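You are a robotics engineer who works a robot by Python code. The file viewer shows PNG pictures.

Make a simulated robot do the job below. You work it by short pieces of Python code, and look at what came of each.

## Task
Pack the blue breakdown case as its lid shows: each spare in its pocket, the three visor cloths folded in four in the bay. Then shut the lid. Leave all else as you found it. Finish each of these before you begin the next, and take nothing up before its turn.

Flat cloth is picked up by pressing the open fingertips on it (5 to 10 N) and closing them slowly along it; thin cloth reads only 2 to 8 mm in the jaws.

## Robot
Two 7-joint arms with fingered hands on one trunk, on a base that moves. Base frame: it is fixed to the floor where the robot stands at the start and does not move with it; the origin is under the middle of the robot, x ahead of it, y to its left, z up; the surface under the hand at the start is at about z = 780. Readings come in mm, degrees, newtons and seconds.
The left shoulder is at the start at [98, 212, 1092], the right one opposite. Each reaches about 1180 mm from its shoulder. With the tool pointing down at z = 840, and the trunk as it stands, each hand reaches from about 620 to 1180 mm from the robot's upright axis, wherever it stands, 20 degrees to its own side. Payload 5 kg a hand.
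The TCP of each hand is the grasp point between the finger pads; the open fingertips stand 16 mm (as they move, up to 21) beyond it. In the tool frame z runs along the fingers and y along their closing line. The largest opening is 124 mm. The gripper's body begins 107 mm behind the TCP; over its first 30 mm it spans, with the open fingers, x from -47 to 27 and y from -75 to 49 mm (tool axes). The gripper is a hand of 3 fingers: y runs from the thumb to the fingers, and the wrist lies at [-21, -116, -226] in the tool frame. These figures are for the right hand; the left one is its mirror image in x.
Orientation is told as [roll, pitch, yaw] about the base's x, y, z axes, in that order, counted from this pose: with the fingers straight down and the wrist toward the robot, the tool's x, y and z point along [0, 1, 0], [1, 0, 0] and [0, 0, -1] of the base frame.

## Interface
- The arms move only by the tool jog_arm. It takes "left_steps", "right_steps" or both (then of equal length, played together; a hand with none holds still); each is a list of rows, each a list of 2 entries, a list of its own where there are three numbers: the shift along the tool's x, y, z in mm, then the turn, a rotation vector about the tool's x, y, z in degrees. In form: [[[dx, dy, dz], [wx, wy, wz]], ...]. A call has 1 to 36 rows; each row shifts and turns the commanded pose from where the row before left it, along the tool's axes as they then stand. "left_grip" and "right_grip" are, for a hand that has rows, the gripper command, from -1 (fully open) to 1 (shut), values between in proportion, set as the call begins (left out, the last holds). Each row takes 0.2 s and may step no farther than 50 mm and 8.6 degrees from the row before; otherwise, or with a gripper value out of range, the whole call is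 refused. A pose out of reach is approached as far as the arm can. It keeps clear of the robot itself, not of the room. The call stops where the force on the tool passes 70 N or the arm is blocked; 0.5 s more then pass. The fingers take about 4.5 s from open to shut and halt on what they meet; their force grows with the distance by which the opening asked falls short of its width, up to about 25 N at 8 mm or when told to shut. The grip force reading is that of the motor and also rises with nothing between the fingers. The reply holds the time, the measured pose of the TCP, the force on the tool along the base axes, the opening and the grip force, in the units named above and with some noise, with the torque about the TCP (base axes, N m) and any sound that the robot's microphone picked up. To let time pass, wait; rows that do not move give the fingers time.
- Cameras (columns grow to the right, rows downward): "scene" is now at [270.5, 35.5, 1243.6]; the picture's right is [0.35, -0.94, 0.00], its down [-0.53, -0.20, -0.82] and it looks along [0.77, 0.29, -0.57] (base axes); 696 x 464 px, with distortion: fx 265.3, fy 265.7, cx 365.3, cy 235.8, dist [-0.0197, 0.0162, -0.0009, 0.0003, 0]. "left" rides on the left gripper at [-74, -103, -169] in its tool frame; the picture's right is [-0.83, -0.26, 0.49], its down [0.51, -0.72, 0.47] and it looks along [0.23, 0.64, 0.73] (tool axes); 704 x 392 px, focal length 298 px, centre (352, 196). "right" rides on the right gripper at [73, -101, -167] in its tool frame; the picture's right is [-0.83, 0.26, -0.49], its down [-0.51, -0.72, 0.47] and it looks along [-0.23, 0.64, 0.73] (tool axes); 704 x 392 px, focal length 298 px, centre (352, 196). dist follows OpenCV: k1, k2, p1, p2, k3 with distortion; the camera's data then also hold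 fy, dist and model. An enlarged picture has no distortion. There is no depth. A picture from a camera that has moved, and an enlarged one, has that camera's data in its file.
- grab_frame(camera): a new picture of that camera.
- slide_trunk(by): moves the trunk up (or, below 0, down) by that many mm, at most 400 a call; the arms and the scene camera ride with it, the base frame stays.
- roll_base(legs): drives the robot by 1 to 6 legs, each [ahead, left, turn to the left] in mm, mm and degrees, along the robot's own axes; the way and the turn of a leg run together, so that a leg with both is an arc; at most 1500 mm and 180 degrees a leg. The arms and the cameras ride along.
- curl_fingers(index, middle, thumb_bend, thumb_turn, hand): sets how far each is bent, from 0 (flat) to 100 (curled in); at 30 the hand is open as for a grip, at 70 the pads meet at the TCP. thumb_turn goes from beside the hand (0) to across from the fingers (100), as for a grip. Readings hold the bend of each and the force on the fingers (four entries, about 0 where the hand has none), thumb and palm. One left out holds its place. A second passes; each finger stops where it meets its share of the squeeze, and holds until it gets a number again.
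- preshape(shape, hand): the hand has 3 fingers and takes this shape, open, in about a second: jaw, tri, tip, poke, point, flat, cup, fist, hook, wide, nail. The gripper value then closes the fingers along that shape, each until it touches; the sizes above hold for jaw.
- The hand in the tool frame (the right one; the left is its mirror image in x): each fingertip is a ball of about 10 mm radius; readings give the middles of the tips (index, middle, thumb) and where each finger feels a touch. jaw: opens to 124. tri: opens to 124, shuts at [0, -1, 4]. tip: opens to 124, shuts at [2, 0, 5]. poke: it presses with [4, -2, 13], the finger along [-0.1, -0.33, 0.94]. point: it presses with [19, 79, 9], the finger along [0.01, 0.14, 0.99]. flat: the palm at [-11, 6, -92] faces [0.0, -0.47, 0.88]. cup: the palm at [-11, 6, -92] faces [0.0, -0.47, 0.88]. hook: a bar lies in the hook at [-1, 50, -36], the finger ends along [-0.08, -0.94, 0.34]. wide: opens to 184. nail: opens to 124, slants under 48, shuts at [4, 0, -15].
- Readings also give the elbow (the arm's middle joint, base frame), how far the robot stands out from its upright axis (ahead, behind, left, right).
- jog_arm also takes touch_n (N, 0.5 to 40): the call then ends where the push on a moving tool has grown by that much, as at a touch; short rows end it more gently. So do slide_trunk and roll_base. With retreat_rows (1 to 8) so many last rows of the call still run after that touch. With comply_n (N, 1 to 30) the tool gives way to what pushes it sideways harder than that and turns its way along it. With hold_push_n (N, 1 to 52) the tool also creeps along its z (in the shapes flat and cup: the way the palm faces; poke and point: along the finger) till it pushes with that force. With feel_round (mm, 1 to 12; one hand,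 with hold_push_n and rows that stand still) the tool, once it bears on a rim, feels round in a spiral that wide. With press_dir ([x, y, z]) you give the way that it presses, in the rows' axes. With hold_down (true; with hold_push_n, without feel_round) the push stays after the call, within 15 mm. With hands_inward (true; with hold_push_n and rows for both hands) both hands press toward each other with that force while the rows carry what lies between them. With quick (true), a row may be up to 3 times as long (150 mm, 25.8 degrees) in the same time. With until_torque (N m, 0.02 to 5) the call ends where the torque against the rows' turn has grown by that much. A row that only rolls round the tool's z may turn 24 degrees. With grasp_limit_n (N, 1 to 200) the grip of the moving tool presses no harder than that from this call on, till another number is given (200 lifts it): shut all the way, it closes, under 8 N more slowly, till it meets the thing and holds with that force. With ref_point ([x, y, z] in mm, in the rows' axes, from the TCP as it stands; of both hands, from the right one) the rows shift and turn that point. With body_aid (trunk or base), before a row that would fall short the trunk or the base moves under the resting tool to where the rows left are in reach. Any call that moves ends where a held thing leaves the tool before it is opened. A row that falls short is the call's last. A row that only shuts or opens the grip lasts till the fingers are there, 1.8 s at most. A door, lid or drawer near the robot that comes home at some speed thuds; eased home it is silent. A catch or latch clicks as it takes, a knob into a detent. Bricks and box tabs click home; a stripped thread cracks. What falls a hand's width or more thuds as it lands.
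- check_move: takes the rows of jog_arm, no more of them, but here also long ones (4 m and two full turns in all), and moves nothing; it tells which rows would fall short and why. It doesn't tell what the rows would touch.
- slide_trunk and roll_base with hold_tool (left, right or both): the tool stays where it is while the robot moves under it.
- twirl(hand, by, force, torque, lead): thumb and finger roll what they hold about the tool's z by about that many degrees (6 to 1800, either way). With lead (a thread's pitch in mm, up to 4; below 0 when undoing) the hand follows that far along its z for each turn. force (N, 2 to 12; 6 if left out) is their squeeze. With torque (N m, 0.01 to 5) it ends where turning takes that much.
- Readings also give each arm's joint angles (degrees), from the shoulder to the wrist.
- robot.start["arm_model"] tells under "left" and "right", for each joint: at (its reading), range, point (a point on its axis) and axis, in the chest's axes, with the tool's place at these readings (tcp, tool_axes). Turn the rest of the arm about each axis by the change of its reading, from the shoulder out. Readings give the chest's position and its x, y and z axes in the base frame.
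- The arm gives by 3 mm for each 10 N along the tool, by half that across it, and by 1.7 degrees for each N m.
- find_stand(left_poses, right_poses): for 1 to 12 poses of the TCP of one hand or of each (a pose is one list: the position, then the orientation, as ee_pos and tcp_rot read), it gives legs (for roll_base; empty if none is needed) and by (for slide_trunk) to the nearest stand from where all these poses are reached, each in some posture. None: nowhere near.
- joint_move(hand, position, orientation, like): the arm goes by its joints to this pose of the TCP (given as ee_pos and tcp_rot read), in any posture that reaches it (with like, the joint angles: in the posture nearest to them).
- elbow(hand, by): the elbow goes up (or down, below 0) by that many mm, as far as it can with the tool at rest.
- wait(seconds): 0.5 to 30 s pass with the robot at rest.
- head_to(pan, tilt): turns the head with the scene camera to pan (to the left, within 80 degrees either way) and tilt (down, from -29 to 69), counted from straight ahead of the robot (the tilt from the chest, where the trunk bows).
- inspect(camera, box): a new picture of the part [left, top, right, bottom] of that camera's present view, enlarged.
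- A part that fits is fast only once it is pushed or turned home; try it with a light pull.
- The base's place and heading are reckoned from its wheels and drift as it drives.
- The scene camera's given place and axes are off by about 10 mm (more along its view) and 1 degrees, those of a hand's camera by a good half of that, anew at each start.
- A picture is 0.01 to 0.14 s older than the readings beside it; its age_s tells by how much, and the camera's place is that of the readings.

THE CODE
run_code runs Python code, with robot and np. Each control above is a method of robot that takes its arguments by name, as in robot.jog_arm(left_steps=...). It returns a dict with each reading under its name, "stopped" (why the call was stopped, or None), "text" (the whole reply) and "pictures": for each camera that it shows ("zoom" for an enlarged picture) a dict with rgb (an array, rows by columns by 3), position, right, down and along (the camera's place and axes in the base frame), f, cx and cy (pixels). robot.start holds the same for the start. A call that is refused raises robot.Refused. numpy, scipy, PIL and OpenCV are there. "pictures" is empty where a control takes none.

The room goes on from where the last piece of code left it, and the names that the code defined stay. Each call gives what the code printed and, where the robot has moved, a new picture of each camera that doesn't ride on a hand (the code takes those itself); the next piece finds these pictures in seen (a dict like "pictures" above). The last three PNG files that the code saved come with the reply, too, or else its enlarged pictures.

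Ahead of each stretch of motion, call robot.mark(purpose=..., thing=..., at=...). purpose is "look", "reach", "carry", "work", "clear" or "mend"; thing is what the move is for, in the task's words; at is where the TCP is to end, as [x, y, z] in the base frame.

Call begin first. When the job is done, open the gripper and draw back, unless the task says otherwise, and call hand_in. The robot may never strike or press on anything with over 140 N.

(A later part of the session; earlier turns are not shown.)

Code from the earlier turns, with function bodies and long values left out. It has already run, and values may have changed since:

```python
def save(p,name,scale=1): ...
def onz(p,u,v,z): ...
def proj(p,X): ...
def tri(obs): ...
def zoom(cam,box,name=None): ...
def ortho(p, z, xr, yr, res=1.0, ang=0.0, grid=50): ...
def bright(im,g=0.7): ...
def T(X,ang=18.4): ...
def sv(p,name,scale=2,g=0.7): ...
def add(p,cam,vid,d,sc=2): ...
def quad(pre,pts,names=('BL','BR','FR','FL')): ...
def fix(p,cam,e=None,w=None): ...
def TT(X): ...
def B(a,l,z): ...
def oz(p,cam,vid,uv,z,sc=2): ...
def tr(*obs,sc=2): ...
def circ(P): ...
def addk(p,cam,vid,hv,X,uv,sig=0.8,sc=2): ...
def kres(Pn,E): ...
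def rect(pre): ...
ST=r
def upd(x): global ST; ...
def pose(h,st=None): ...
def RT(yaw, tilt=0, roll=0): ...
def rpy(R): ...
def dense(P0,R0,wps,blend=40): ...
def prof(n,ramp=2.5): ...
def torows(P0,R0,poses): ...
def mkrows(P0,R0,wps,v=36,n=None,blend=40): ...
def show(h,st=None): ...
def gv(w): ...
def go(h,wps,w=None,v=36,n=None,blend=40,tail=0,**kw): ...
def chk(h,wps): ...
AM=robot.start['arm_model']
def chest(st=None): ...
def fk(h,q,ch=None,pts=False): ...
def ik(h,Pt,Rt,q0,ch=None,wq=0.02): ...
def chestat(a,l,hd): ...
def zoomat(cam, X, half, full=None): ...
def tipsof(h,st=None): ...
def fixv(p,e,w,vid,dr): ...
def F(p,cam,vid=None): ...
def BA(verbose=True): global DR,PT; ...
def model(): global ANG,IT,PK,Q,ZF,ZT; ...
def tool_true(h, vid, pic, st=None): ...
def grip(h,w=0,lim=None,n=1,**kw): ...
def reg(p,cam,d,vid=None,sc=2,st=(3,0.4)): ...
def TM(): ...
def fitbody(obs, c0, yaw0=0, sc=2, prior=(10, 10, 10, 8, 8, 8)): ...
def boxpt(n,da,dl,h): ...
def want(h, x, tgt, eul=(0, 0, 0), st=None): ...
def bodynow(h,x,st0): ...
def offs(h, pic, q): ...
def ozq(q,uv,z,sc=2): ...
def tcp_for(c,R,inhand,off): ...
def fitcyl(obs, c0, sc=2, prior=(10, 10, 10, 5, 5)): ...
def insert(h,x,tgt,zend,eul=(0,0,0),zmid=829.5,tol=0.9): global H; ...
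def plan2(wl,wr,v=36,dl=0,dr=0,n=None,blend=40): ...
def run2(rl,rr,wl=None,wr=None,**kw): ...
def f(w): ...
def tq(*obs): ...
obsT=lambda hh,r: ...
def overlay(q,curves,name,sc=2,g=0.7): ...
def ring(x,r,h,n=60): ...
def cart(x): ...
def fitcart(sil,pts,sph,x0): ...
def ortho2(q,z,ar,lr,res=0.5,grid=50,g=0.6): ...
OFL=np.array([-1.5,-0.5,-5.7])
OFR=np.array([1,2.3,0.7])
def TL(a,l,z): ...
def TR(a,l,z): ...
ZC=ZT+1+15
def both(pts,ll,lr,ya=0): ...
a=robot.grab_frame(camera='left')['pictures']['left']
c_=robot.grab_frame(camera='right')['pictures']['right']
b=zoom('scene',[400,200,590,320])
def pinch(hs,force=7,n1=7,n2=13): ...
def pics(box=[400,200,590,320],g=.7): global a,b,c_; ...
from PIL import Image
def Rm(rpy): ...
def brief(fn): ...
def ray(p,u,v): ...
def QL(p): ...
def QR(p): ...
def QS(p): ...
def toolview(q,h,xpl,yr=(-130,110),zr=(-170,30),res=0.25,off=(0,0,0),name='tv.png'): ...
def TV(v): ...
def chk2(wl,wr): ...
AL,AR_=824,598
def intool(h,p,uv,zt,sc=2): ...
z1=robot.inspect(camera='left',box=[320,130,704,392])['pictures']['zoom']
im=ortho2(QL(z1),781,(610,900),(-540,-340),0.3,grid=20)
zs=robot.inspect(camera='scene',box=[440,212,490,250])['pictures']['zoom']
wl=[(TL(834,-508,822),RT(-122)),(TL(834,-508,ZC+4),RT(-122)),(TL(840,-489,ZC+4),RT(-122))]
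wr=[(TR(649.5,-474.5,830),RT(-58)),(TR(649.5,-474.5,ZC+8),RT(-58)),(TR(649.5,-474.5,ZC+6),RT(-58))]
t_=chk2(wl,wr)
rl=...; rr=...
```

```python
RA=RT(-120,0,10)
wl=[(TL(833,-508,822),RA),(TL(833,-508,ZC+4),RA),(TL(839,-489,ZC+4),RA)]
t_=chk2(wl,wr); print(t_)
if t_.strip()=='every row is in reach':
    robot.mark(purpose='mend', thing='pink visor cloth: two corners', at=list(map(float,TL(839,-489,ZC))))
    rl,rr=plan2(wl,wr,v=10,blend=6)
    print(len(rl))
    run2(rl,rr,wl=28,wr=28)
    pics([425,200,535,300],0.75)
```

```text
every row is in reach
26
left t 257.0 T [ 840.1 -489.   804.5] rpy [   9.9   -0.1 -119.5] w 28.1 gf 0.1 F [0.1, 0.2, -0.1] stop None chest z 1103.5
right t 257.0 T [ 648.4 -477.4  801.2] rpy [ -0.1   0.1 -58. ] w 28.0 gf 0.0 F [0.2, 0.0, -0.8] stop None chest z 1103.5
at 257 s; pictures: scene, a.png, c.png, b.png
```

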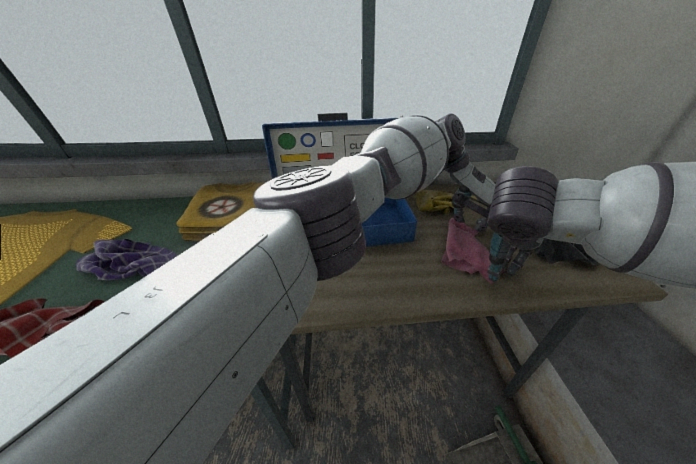

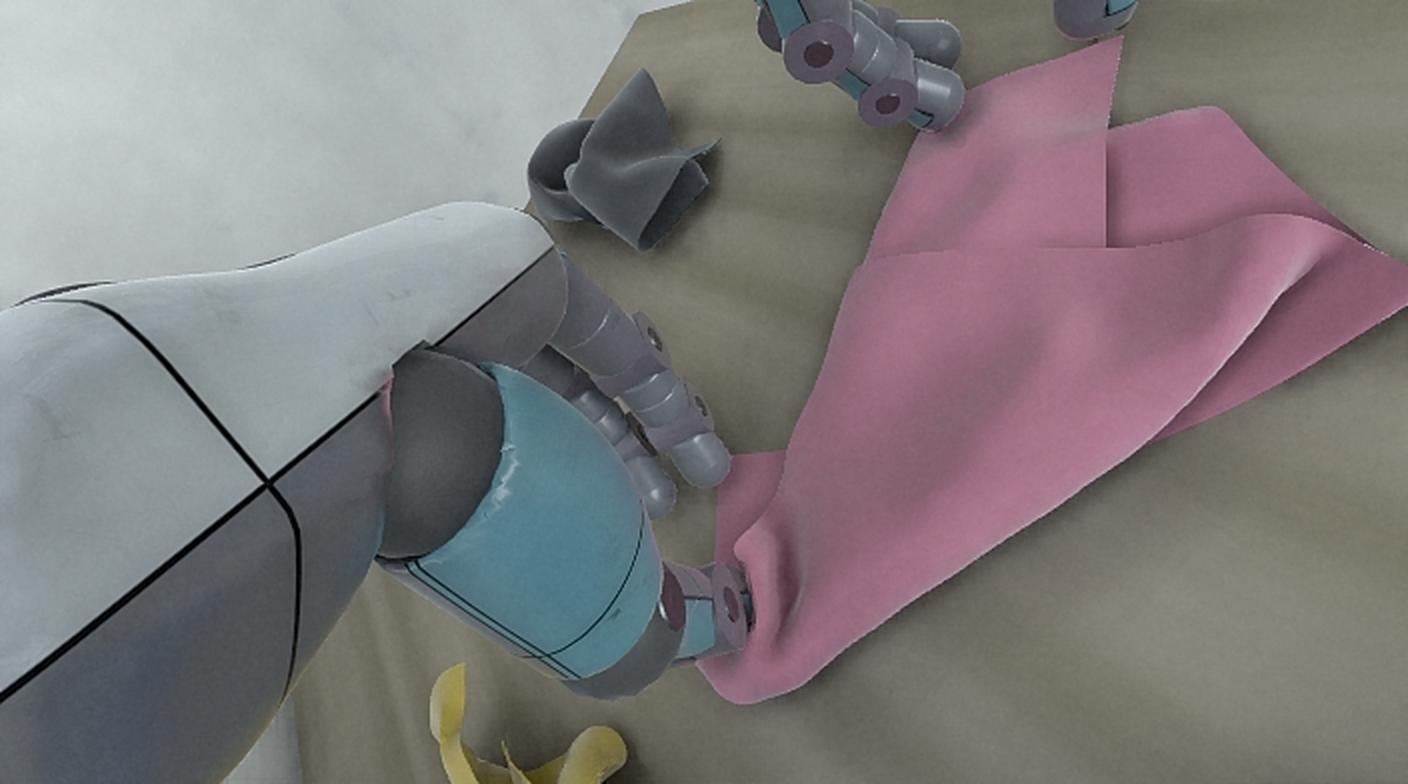

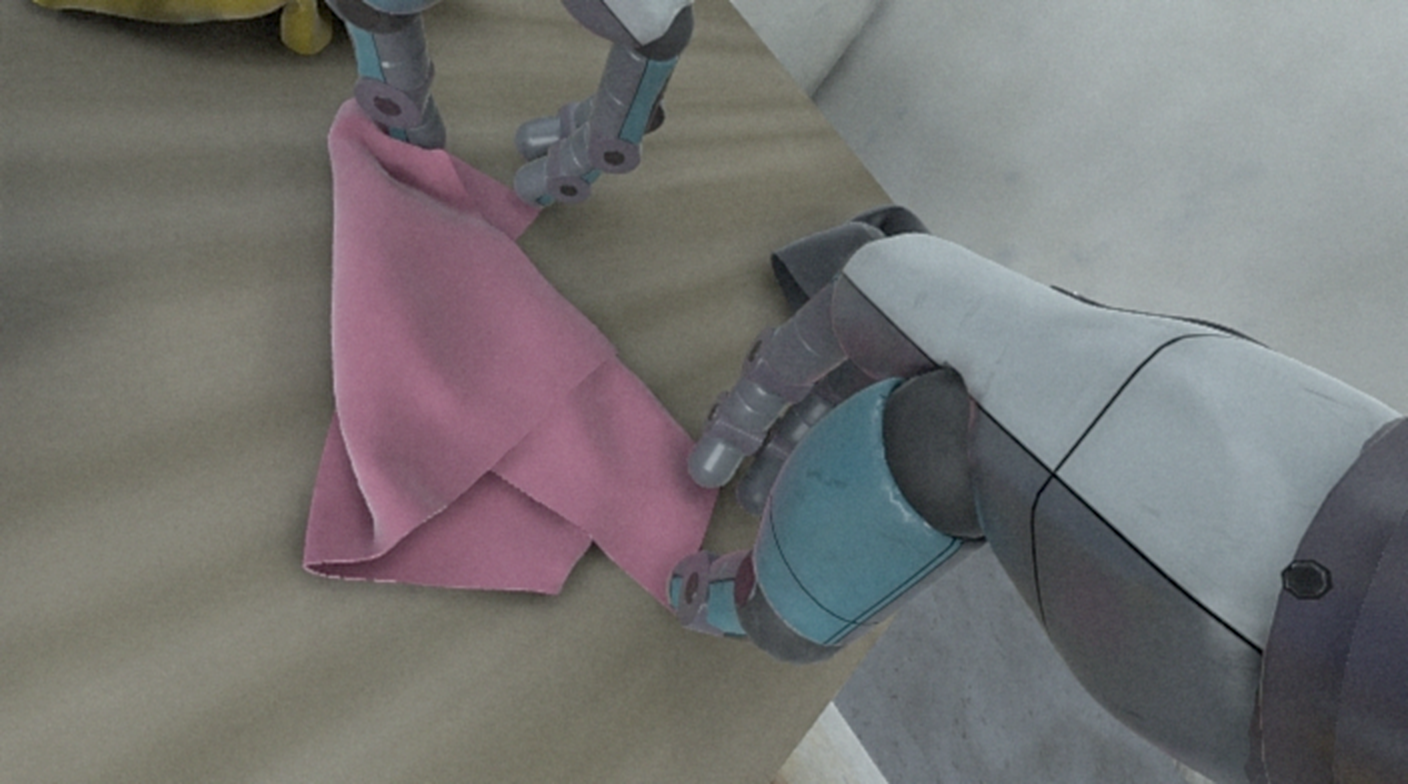

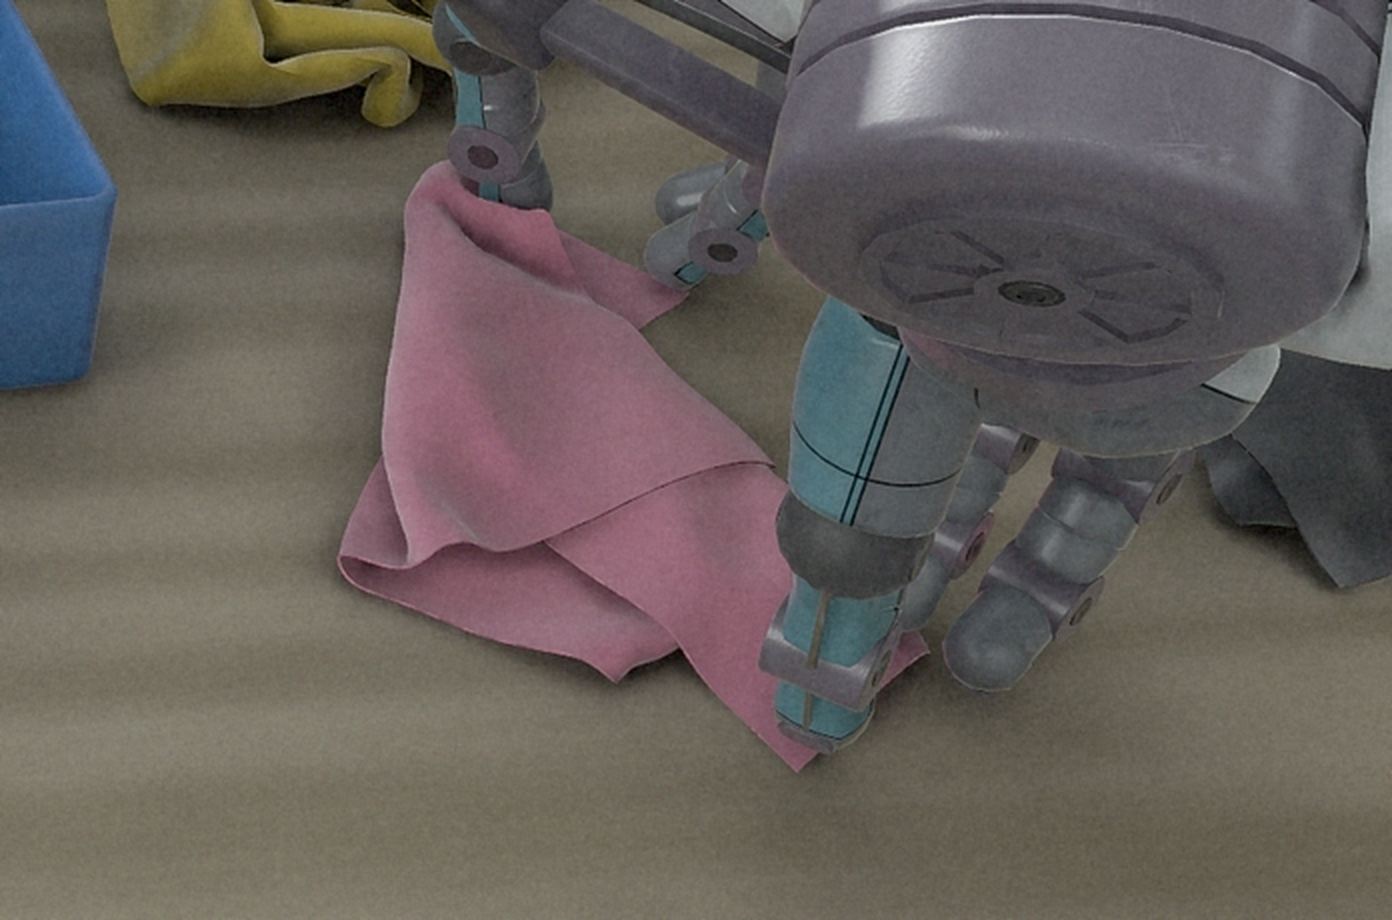

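```python
ql=QL(a); qr=QR(c_); qs=QS(b)
print('left tips',[np.round(TT(t+B(*OFL)),1).tolist() for t in tipsof('left')])
for zz in (778,780,782): print(zz,'AB edge',[np.round(ozq(ql,uv,zz),1).tolist()[:2] for uv in [(718,488),(716,558)]],'AD edge',[np.round(ozq(ql,uv,zz),1).tolist()[:2] for uv in [(733,455),(785,451)]])
print('right tips',[np.round(TT(t+B(*OFR)),1).tolist() for t in tipsof('right')])
print('D right cam',[np.round(ozq(qr,uv,781),1).tolist()[:2] for uv in [(668,608),(595,543),(703,550)]], np.round(ozq(qr,(718,490),788),1))
print('D scene',np.round(ozq(qs,(797,771),780),1),'left',np.round(ozq(ql,(1121,36),780),1))
z1=robot.inspect(camera='left',box=[300,190,430,330])['pictures']['zoom']; sv(z1,'z.png',2,0.7)
zc=robot.inspect(camera='right',box=[190,50,340,135])['pictures']['zoom']; sv(zc,'zc.png',2,0.7)
z2=robot.inspect(camera='left',box=[400,0,620,100])['pictures']['zoom']; sv(z2,'z2.png',2,0.7)
```

```text
left tips [[820.2, -507.1, 792.2], [841.1, -518.9, 796.1], [851.3, -468.3, 795.8]]
778 AB edge [[829.2, -504.0], [850.2, -488.0]] AD edge [[815.4, -505.8], [803.8, -485.1]]
780 AB edge [[828.9, -502.3], [849.7, -486.4]] AD edge [[815.2, -504.0], [803.7, -483.6]]
782 AB edge [[828.5, -500.5], [849.1, -484.9]] AD edge [[815.0, -502.3], [803.7, -482.1]]
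right tips [[670.5, -490.7, 797.5], [649.6, -502.0, 796.7], [637.0, -454.7, 798.9]]
D right cam [[634.7, -449.6], [668.5, -439.3], [643.2, -475.9]] [ 658.9 -493.5  788. ]
D scene [ 630.9 -451.   780. ] left [ 635.  -450.6  780. ]
at 257 s; pictures: z.png, zc.png, z2.png
```

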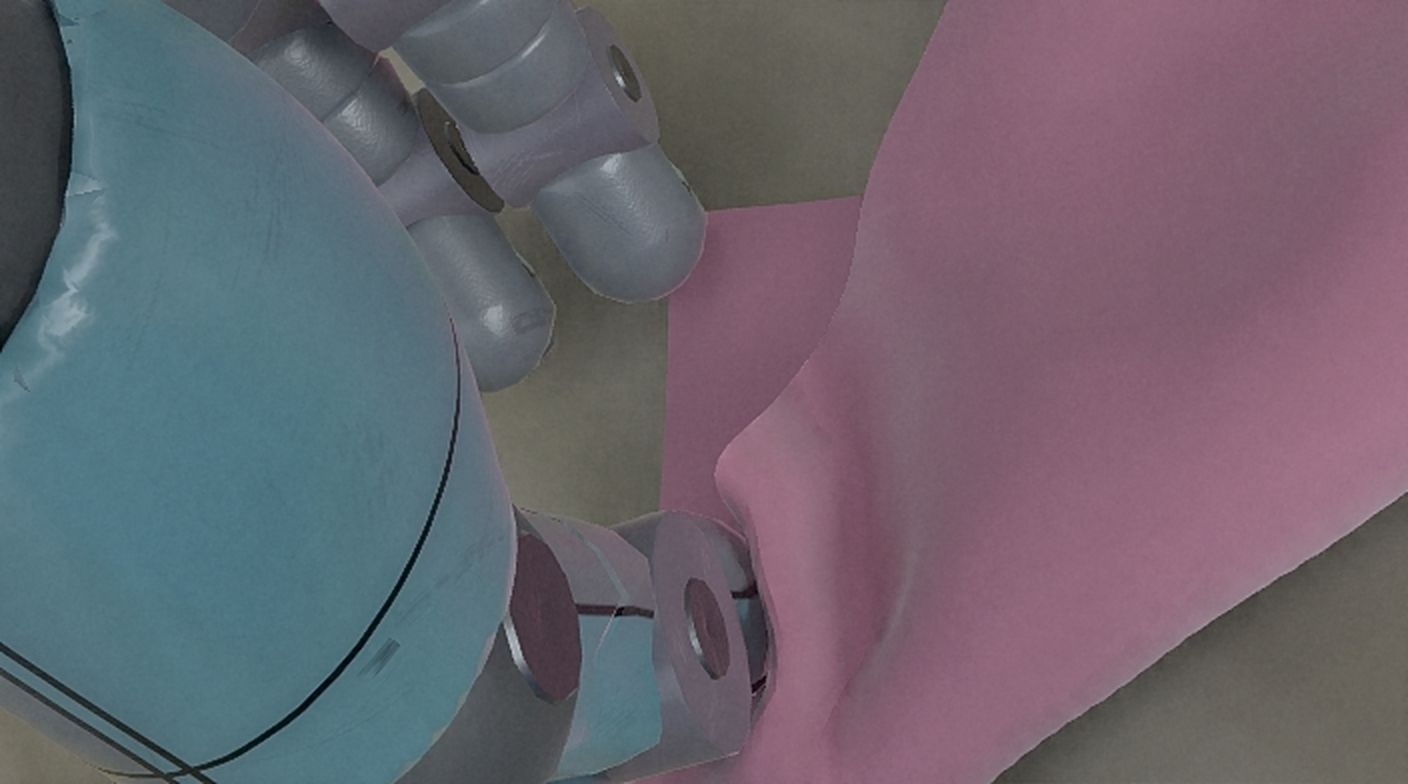

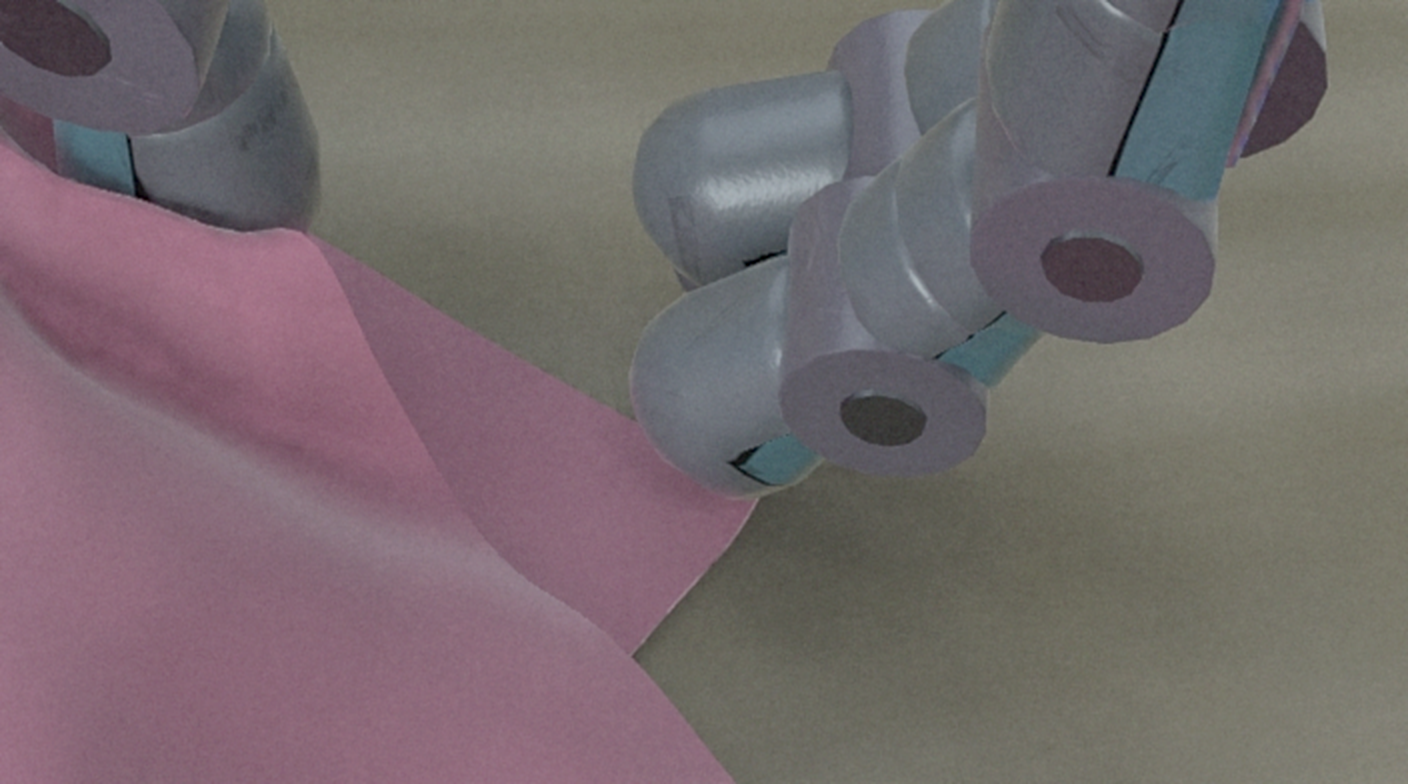

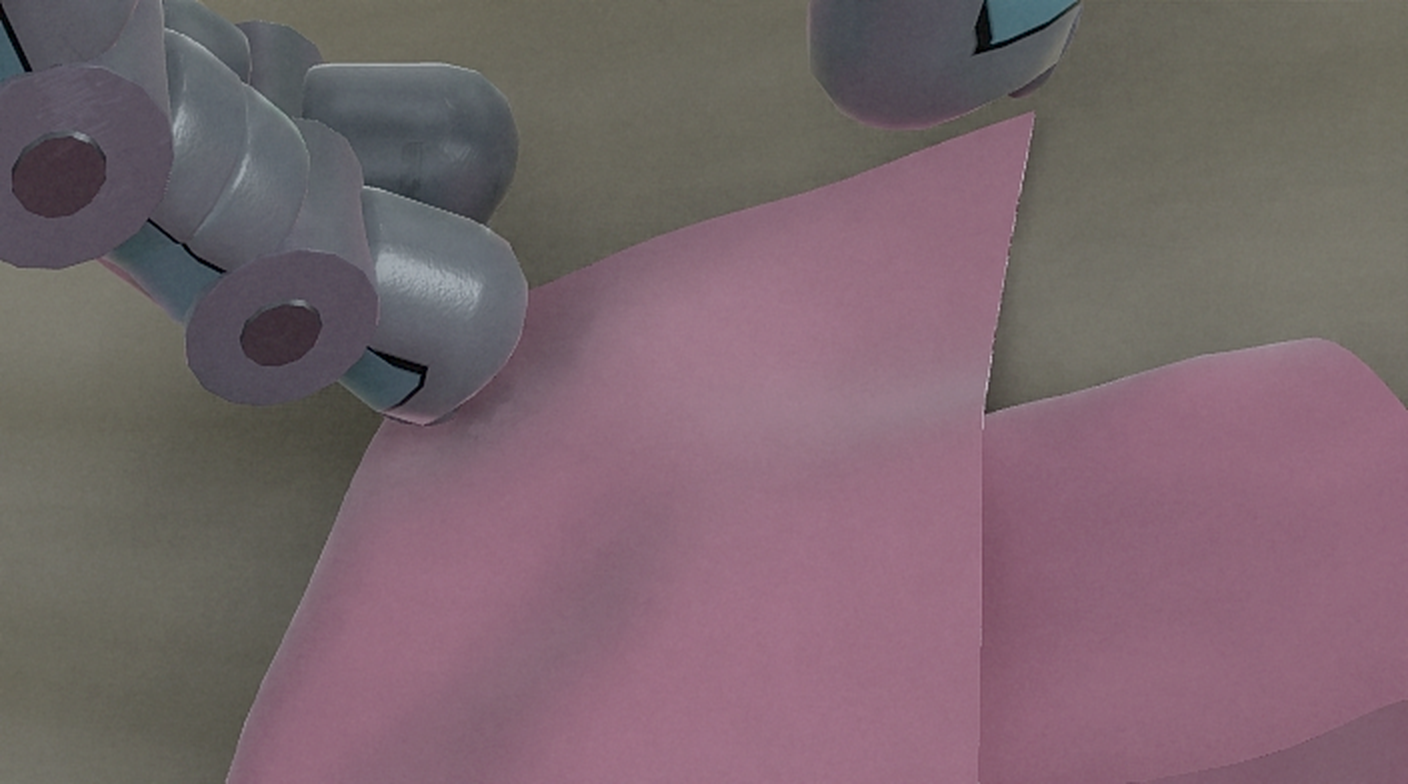

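```python
print(ST['right_joint angles'],ST["right joints allow a turn about the tool's z of"])
print([ (j.get('range')) for j in AM['right']['joints']] if isinstance(AM['right'],dict) and 'joints' in AM['right'] else AM['right'])
for yw in (-70,-76,-85,-100):
    print(yw,chk2([(TL(840,-484,ZC+4),RA)],[(TR(646,-477,ZC+6),RT(yw))]))
```

```text
[122.7, 58.4, -94.8, 121.3, -128.7, 100.7, -65.6] [260.0, -90.0]
{'at': [130.45, 56.38, -63.99, 120.29, -105.77, 97.32, -121.11], 'range': [[-66.0, 170.0], [-23.0, 147.0], [-147.0, 147.0], [2.0, 144.0], [-164.0, 164.0], [-115.0, 115.0], [-172.0, 172.0]], 'point': [[20.0, -128.0, 0.0], [20.0, -211.7, 0.0], [80.5, -331.2, 51.6], [231.8, -592.2, 201.3], [254.8, -489.0, 301.6], [264.8, -233.8, 459.6], [317.3, -233.9, 443.2]], 'axis': [[0.0, -1.0, 0.0], [0.6488, 0.0, -0.7609], [0.4213, -0.8327, 0.3593], [-0.861, -0.2428, 0.447], [0.0335, 0.8497, 0.5262], [-0.2544, 0.5164, -0.8177], [0.9544, -0.0026, -0.2986]], 'slides': [False, False, False, False, False, False, False], 'tcp': [490.3, -213.1, 343.7], 'tool_axes': [[0.0024, 1.0, -0.0011], [0.8128, -0.0013, 0.5825], [0.5825, -0.0023, -0.8128]]}
-70 every row is in reach
-76 every row is in reach
-85 every row is in reach
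-100 every row is in reach
at 257 s; pictures: scene
```

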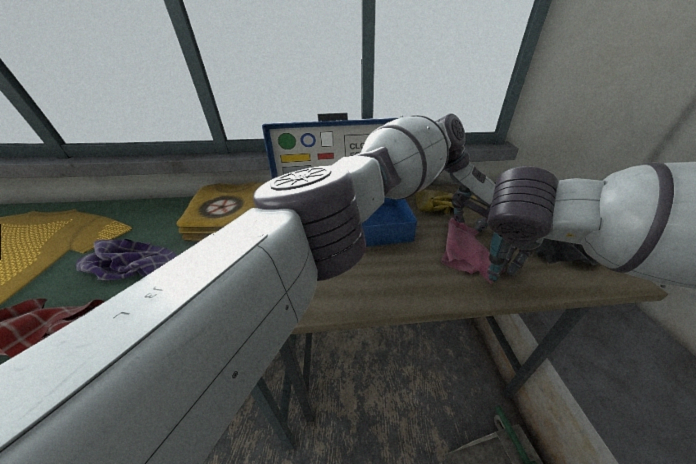

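```python
rl,rr=plan2([(TL(839,-484.3,ZC+3),RA)],[(TR(647.8,-472.4,ZC+6),RT(-85))],n=6)
run2(rl,rr,wl=23,wr=22)
pinch(['left','right'],7,n1=5,n2=9)
z1=robot.inspect(camera='left',box=[300,190,430,330])['pictures']['zoom']; sv(z1,'z.png',2,0.7)
zc=robot.inspect(camera='right',box=[260,190,440,330])['pictures']['zoom']; sv(zc,'zc.png',2,0.7)
zs=robot.inspect(camera='scene',box=[435,205,525,290])['pictures']['zoom']; sv(zs,'zs.png',2,0.75)
```

```text
left t 258.8 T [ 840.6 -484.2  803.3] rpy [   9.9   -0.1 -120. ] w 23.2 gf 0.2 F [0.1, 0.3, -0.2] stop None chest z 1102.2
right t 258.8 T [ 647.5 -474.5  799.2] rpy [  0.2  -0.1 -85. ] w 21.4 gf 0.0 F [0.4, -0.2, -0.8] stop None chest z 1102.2
left t 260.3 T [ 839.8 -484.3  802.2] rpy [   9.9   -0.4 -120.1] w 22.7 gf 0.1 F [0.0, 1.2, 7.2] stop None chest z 1102.5
right t 260.3 T [ 646.6 -473.9  793.6] rpy [  0.4  -0.1 -85. ] w 22.3 gf 0.0 F [-0.7, -1.4, 6.4] stop None chest z 1102.5
left t 264.1 T [ 839.7 -484.5  801.9] rpy [   9.8   -0.2 -120.1] w 0.0 gf 24.9 F [-1.8, 0.5, 6.2] stop None chest z 1102.5
   [[-8.7, 5.0, 5.0], [15.7, 0.0, 3.9], [0.8, -6.0, 3.8]] [0.1, 0.1, 0.0, 0.1, 0.0, 0.1]
right t 264.1 T [ 646.6 -473.6  793.4] rpy [  0.5   0.1 -85. ] w 0.0 gf 25.2 F [1.6, 1.3, 8.1] stop None chest z 1102.5
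   [[10.5, -1.1, 3.7], [-16.4, 0.7, 3.7], [-2.9, -6.7, 3.1]] [0.0, 0.0, 0.0, 0.0, 0.0, 0.0]
at 264 s; pictures: scene, z.png, zc.png, zs.png
```

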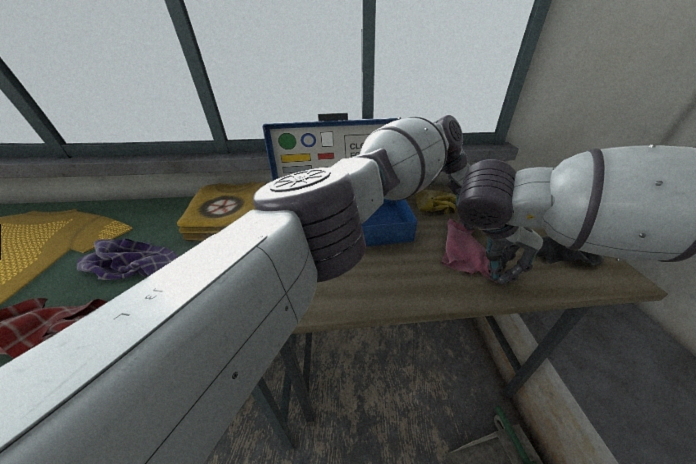

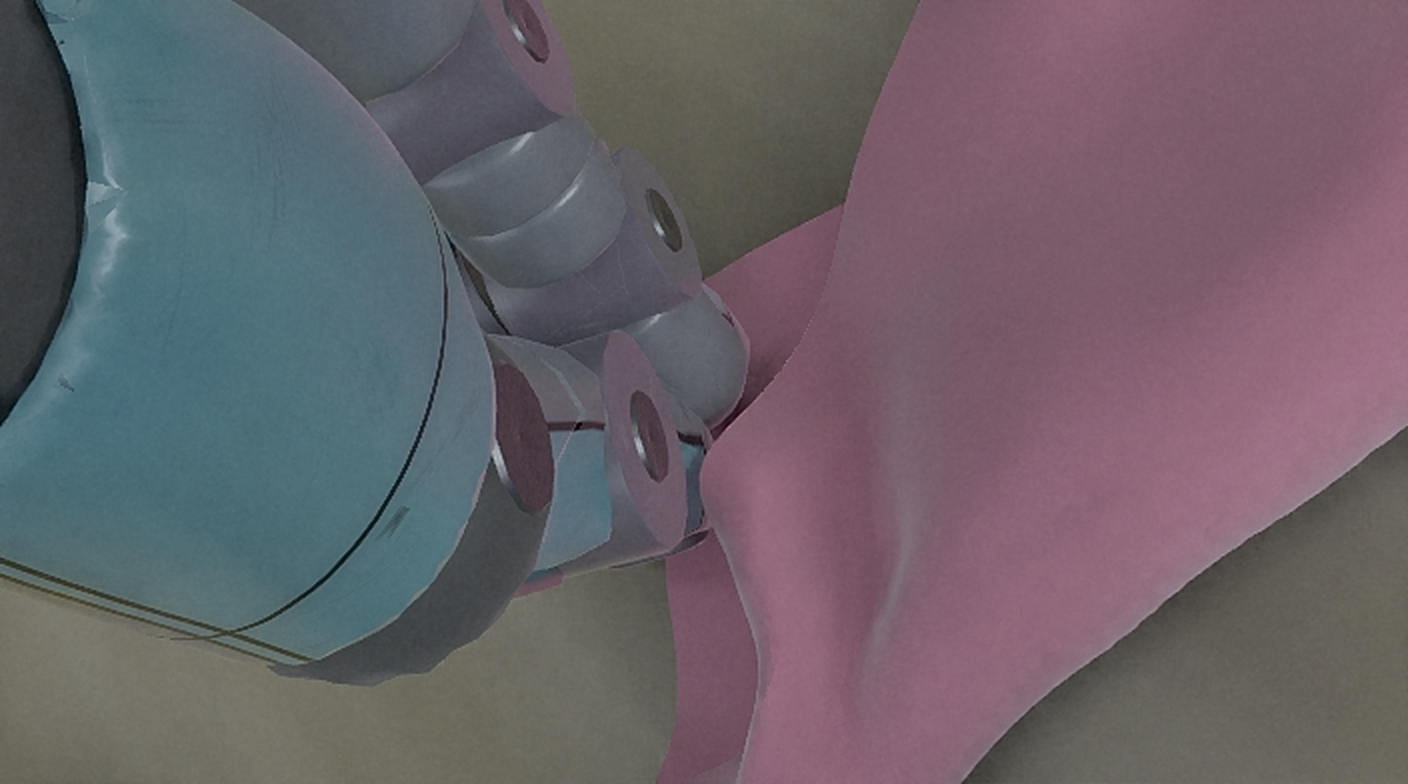

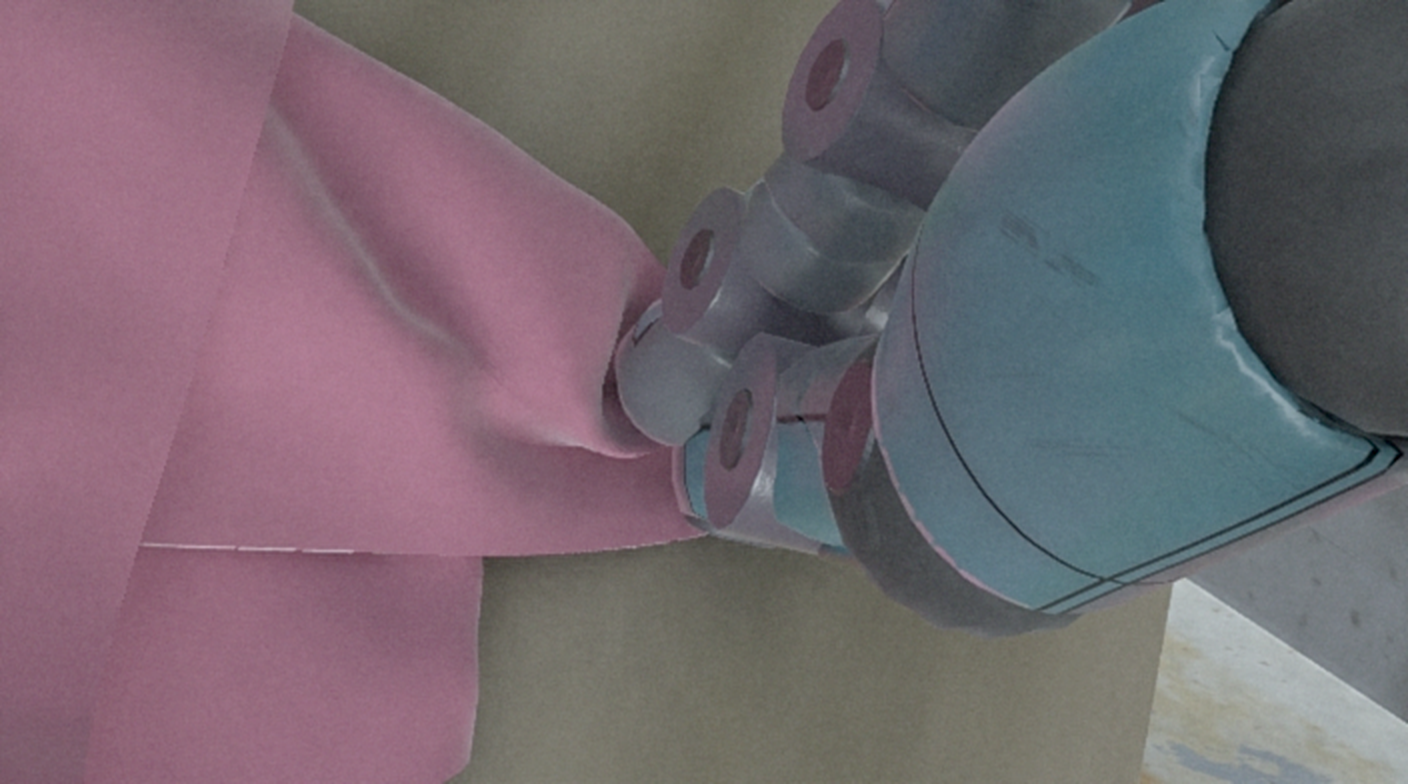

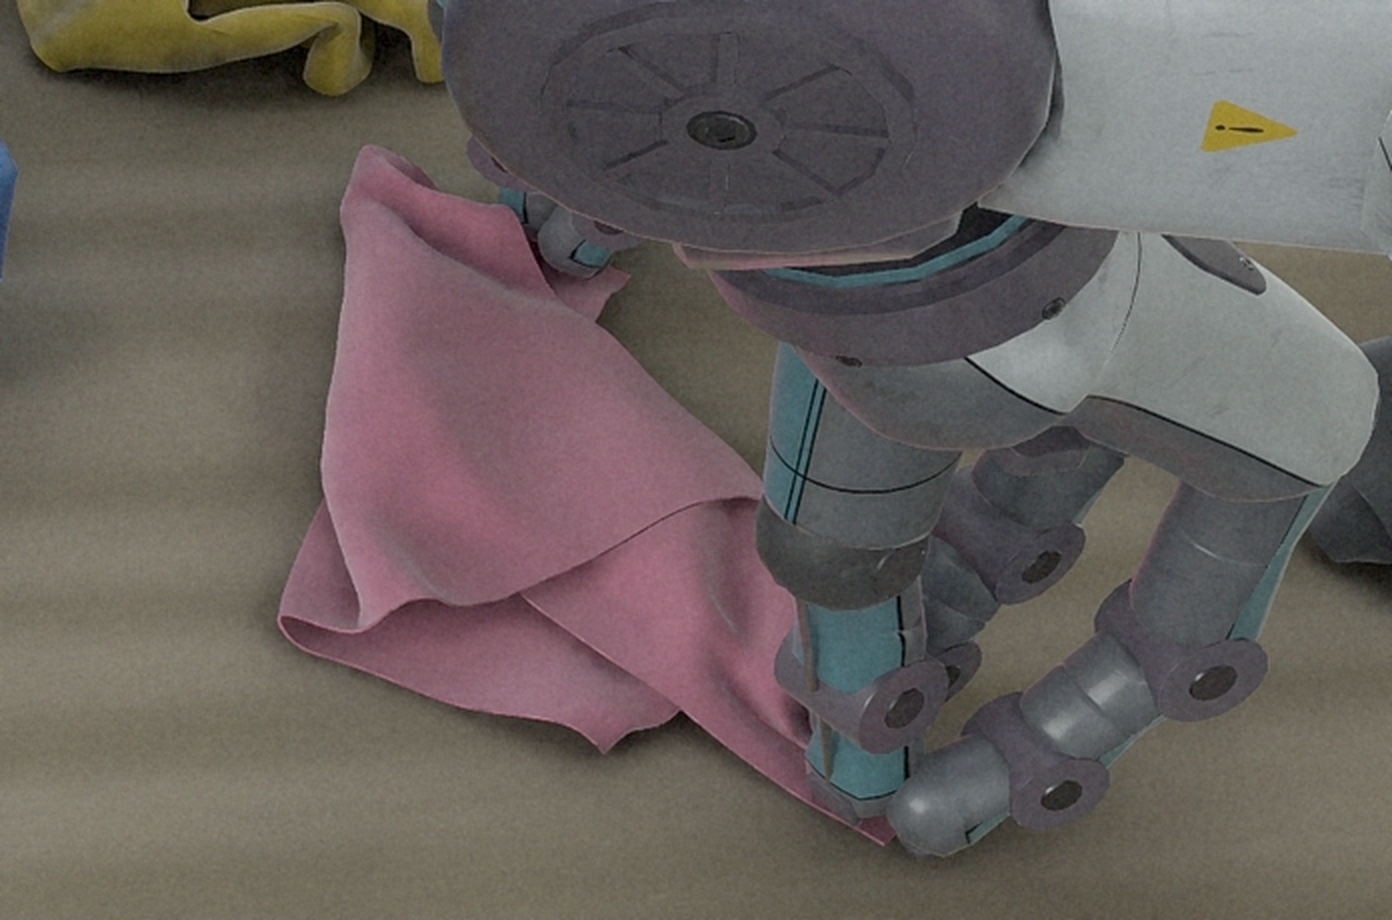

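```python
robot.mark(purpose='work', thing='pink visor cloth: spread and fold', at=list(map(float,TL(AL,-345,1030))))
rl,rr=plan2([(TL(836,-492,840),RT(-115,0,8))],[(TR(640,-478,840),RT(-85))],v=14)
run2(rl,rr)
pics([425,190,535,300],0.75)
```

```text
left t 266.0 T [ 838.4 -491.4  842. ] rpy [   8.2    0.1 -115.1] w 0.0 gf 3.4 F [0.0, 0.3, -0.3] stop None chest z 1104.4
right t 266.0 T [ 639.9 -481.3  834.8] rpy [ -0.3  -0.4 -85. ] w 0.0 gf 2.6 F [0.4, 0.1, -0.6] stop None chest z 1104.4
at 266 s; pictures: scene, a.png, c.png, b.png
```

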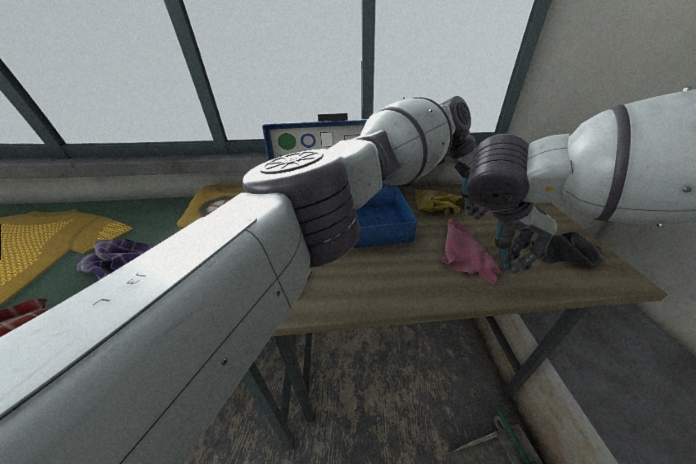

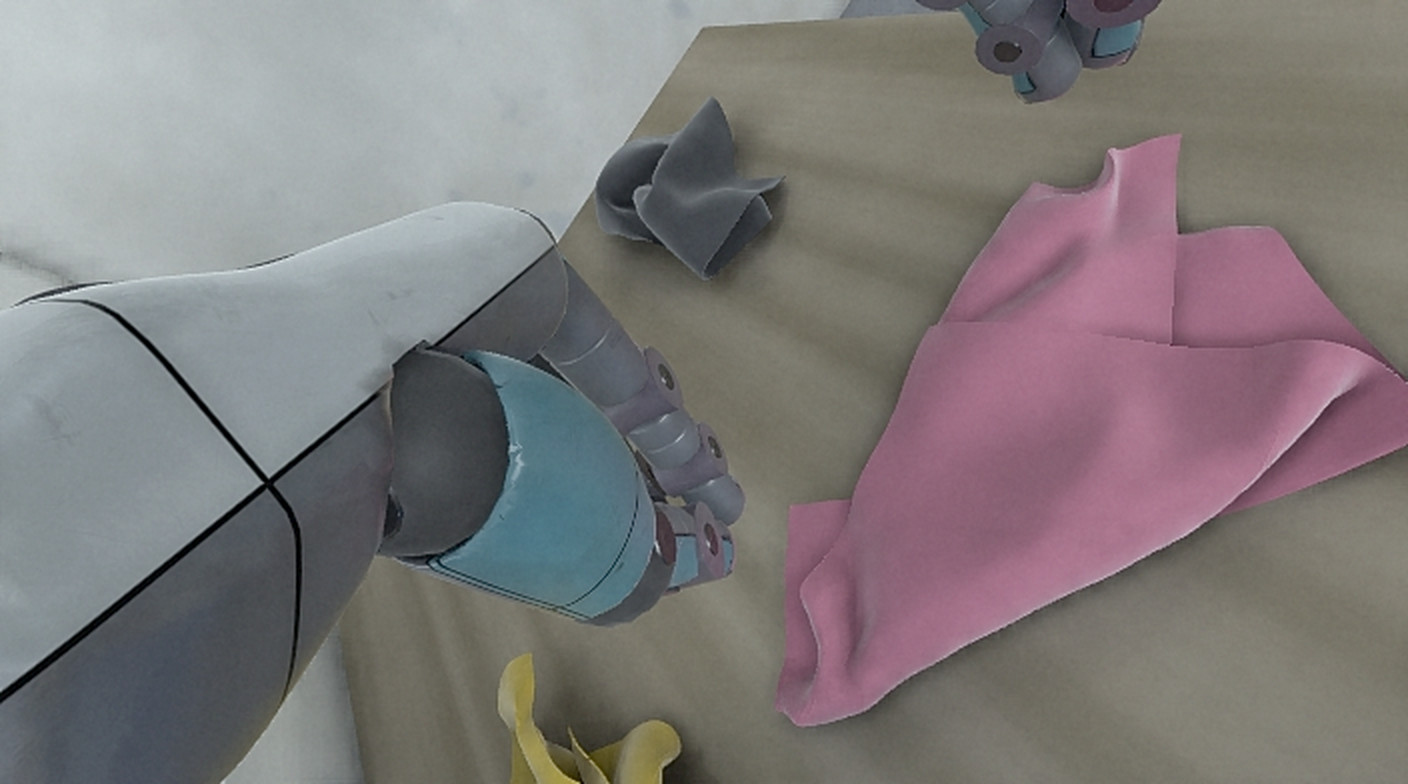

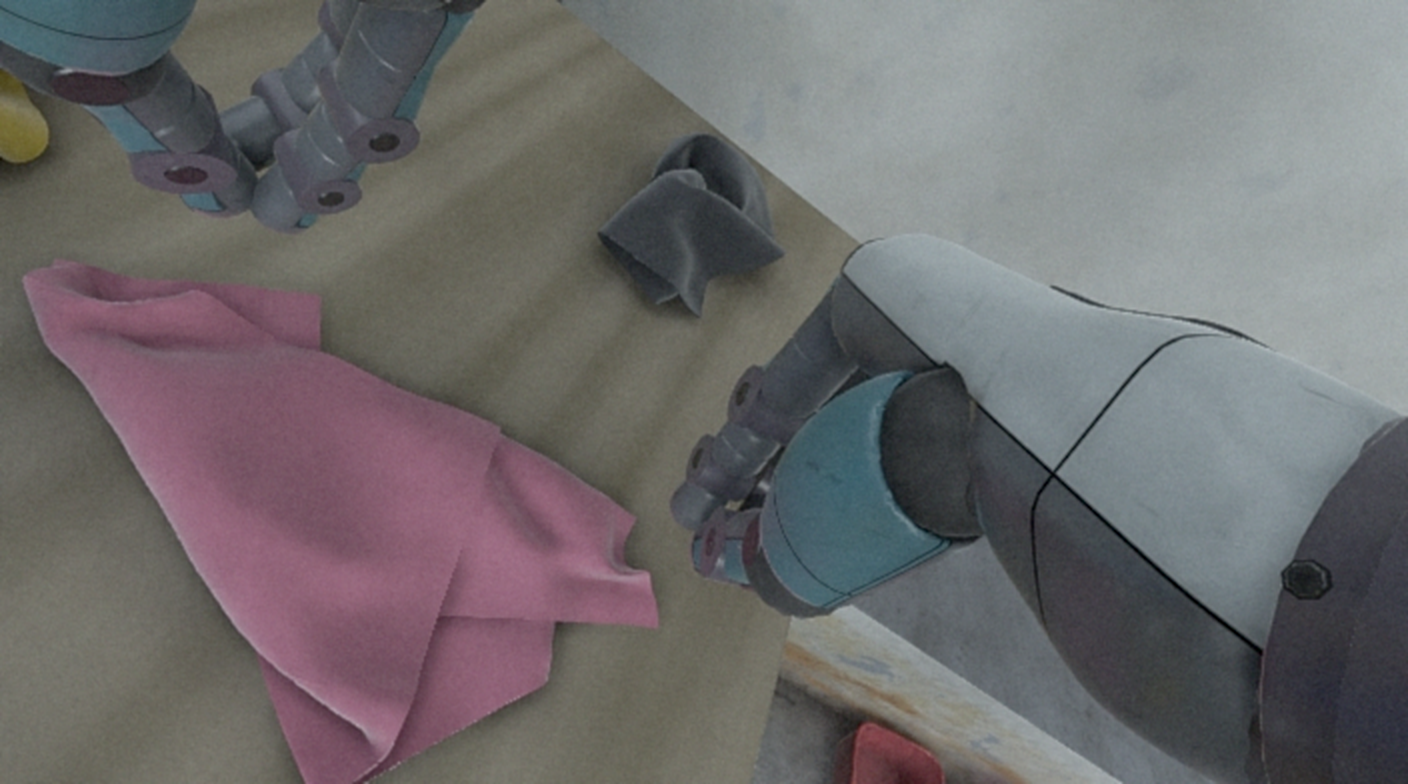

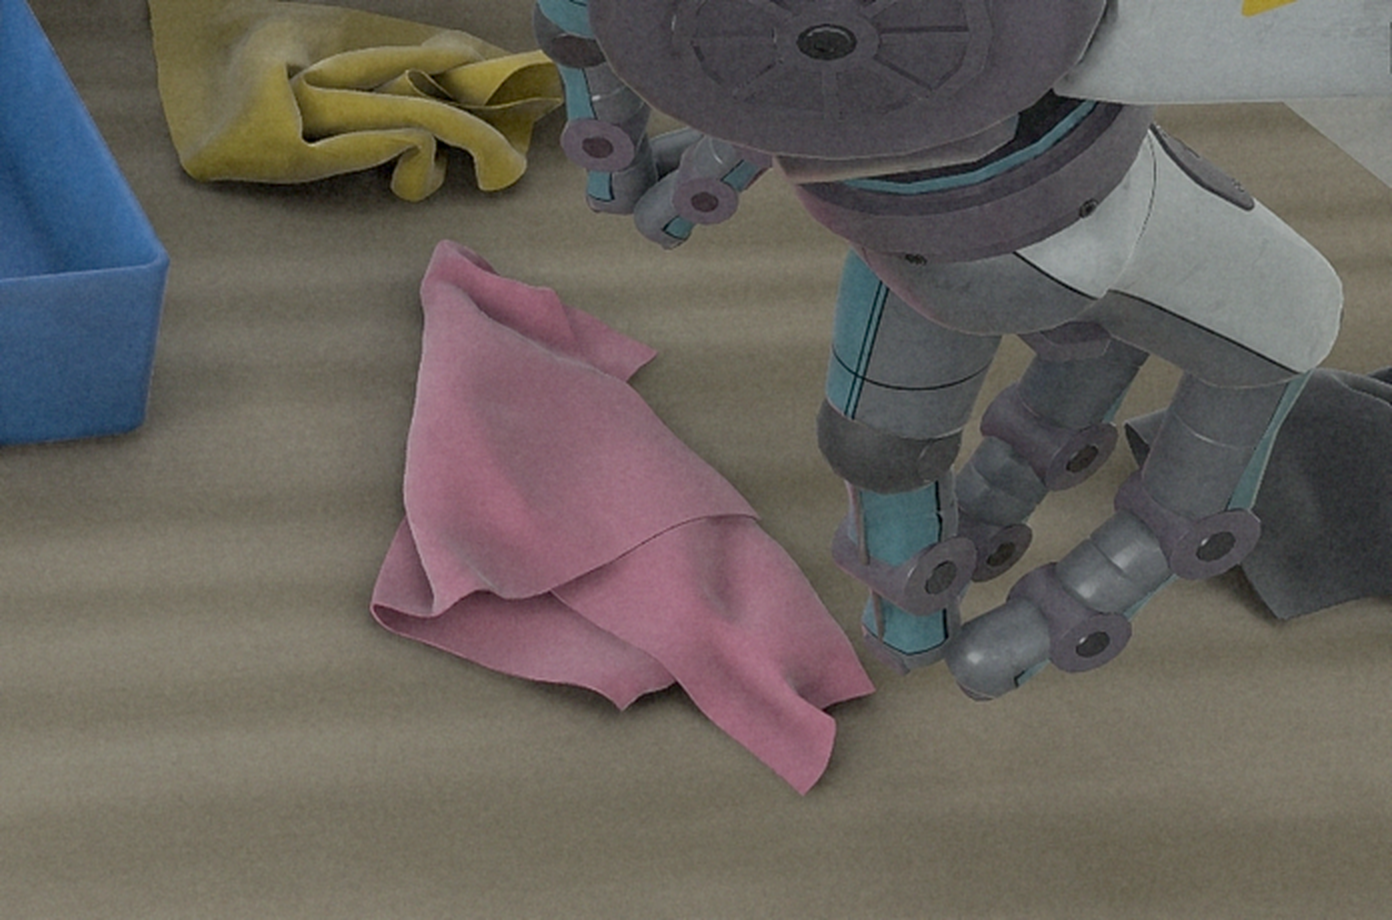

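```python
zc=robot.inspect(camera='right',box=[200,200,360,350])['pictures']['zoom']; sv(zc,'zc.png',2,0.7)
zs=robot.inspect(camera='scene',box=[462,250,512,285])['pictures']['zoom']; sv(zs,'zs.png',2,0.75)
im=ortho2(QR(c_),782,(610,900),(-540,-340),0.3,grid=20); Image.fromarray(im).save('o.png')
```

```text
at 266 s; pictures: zc.png, zs.png, o.png
```

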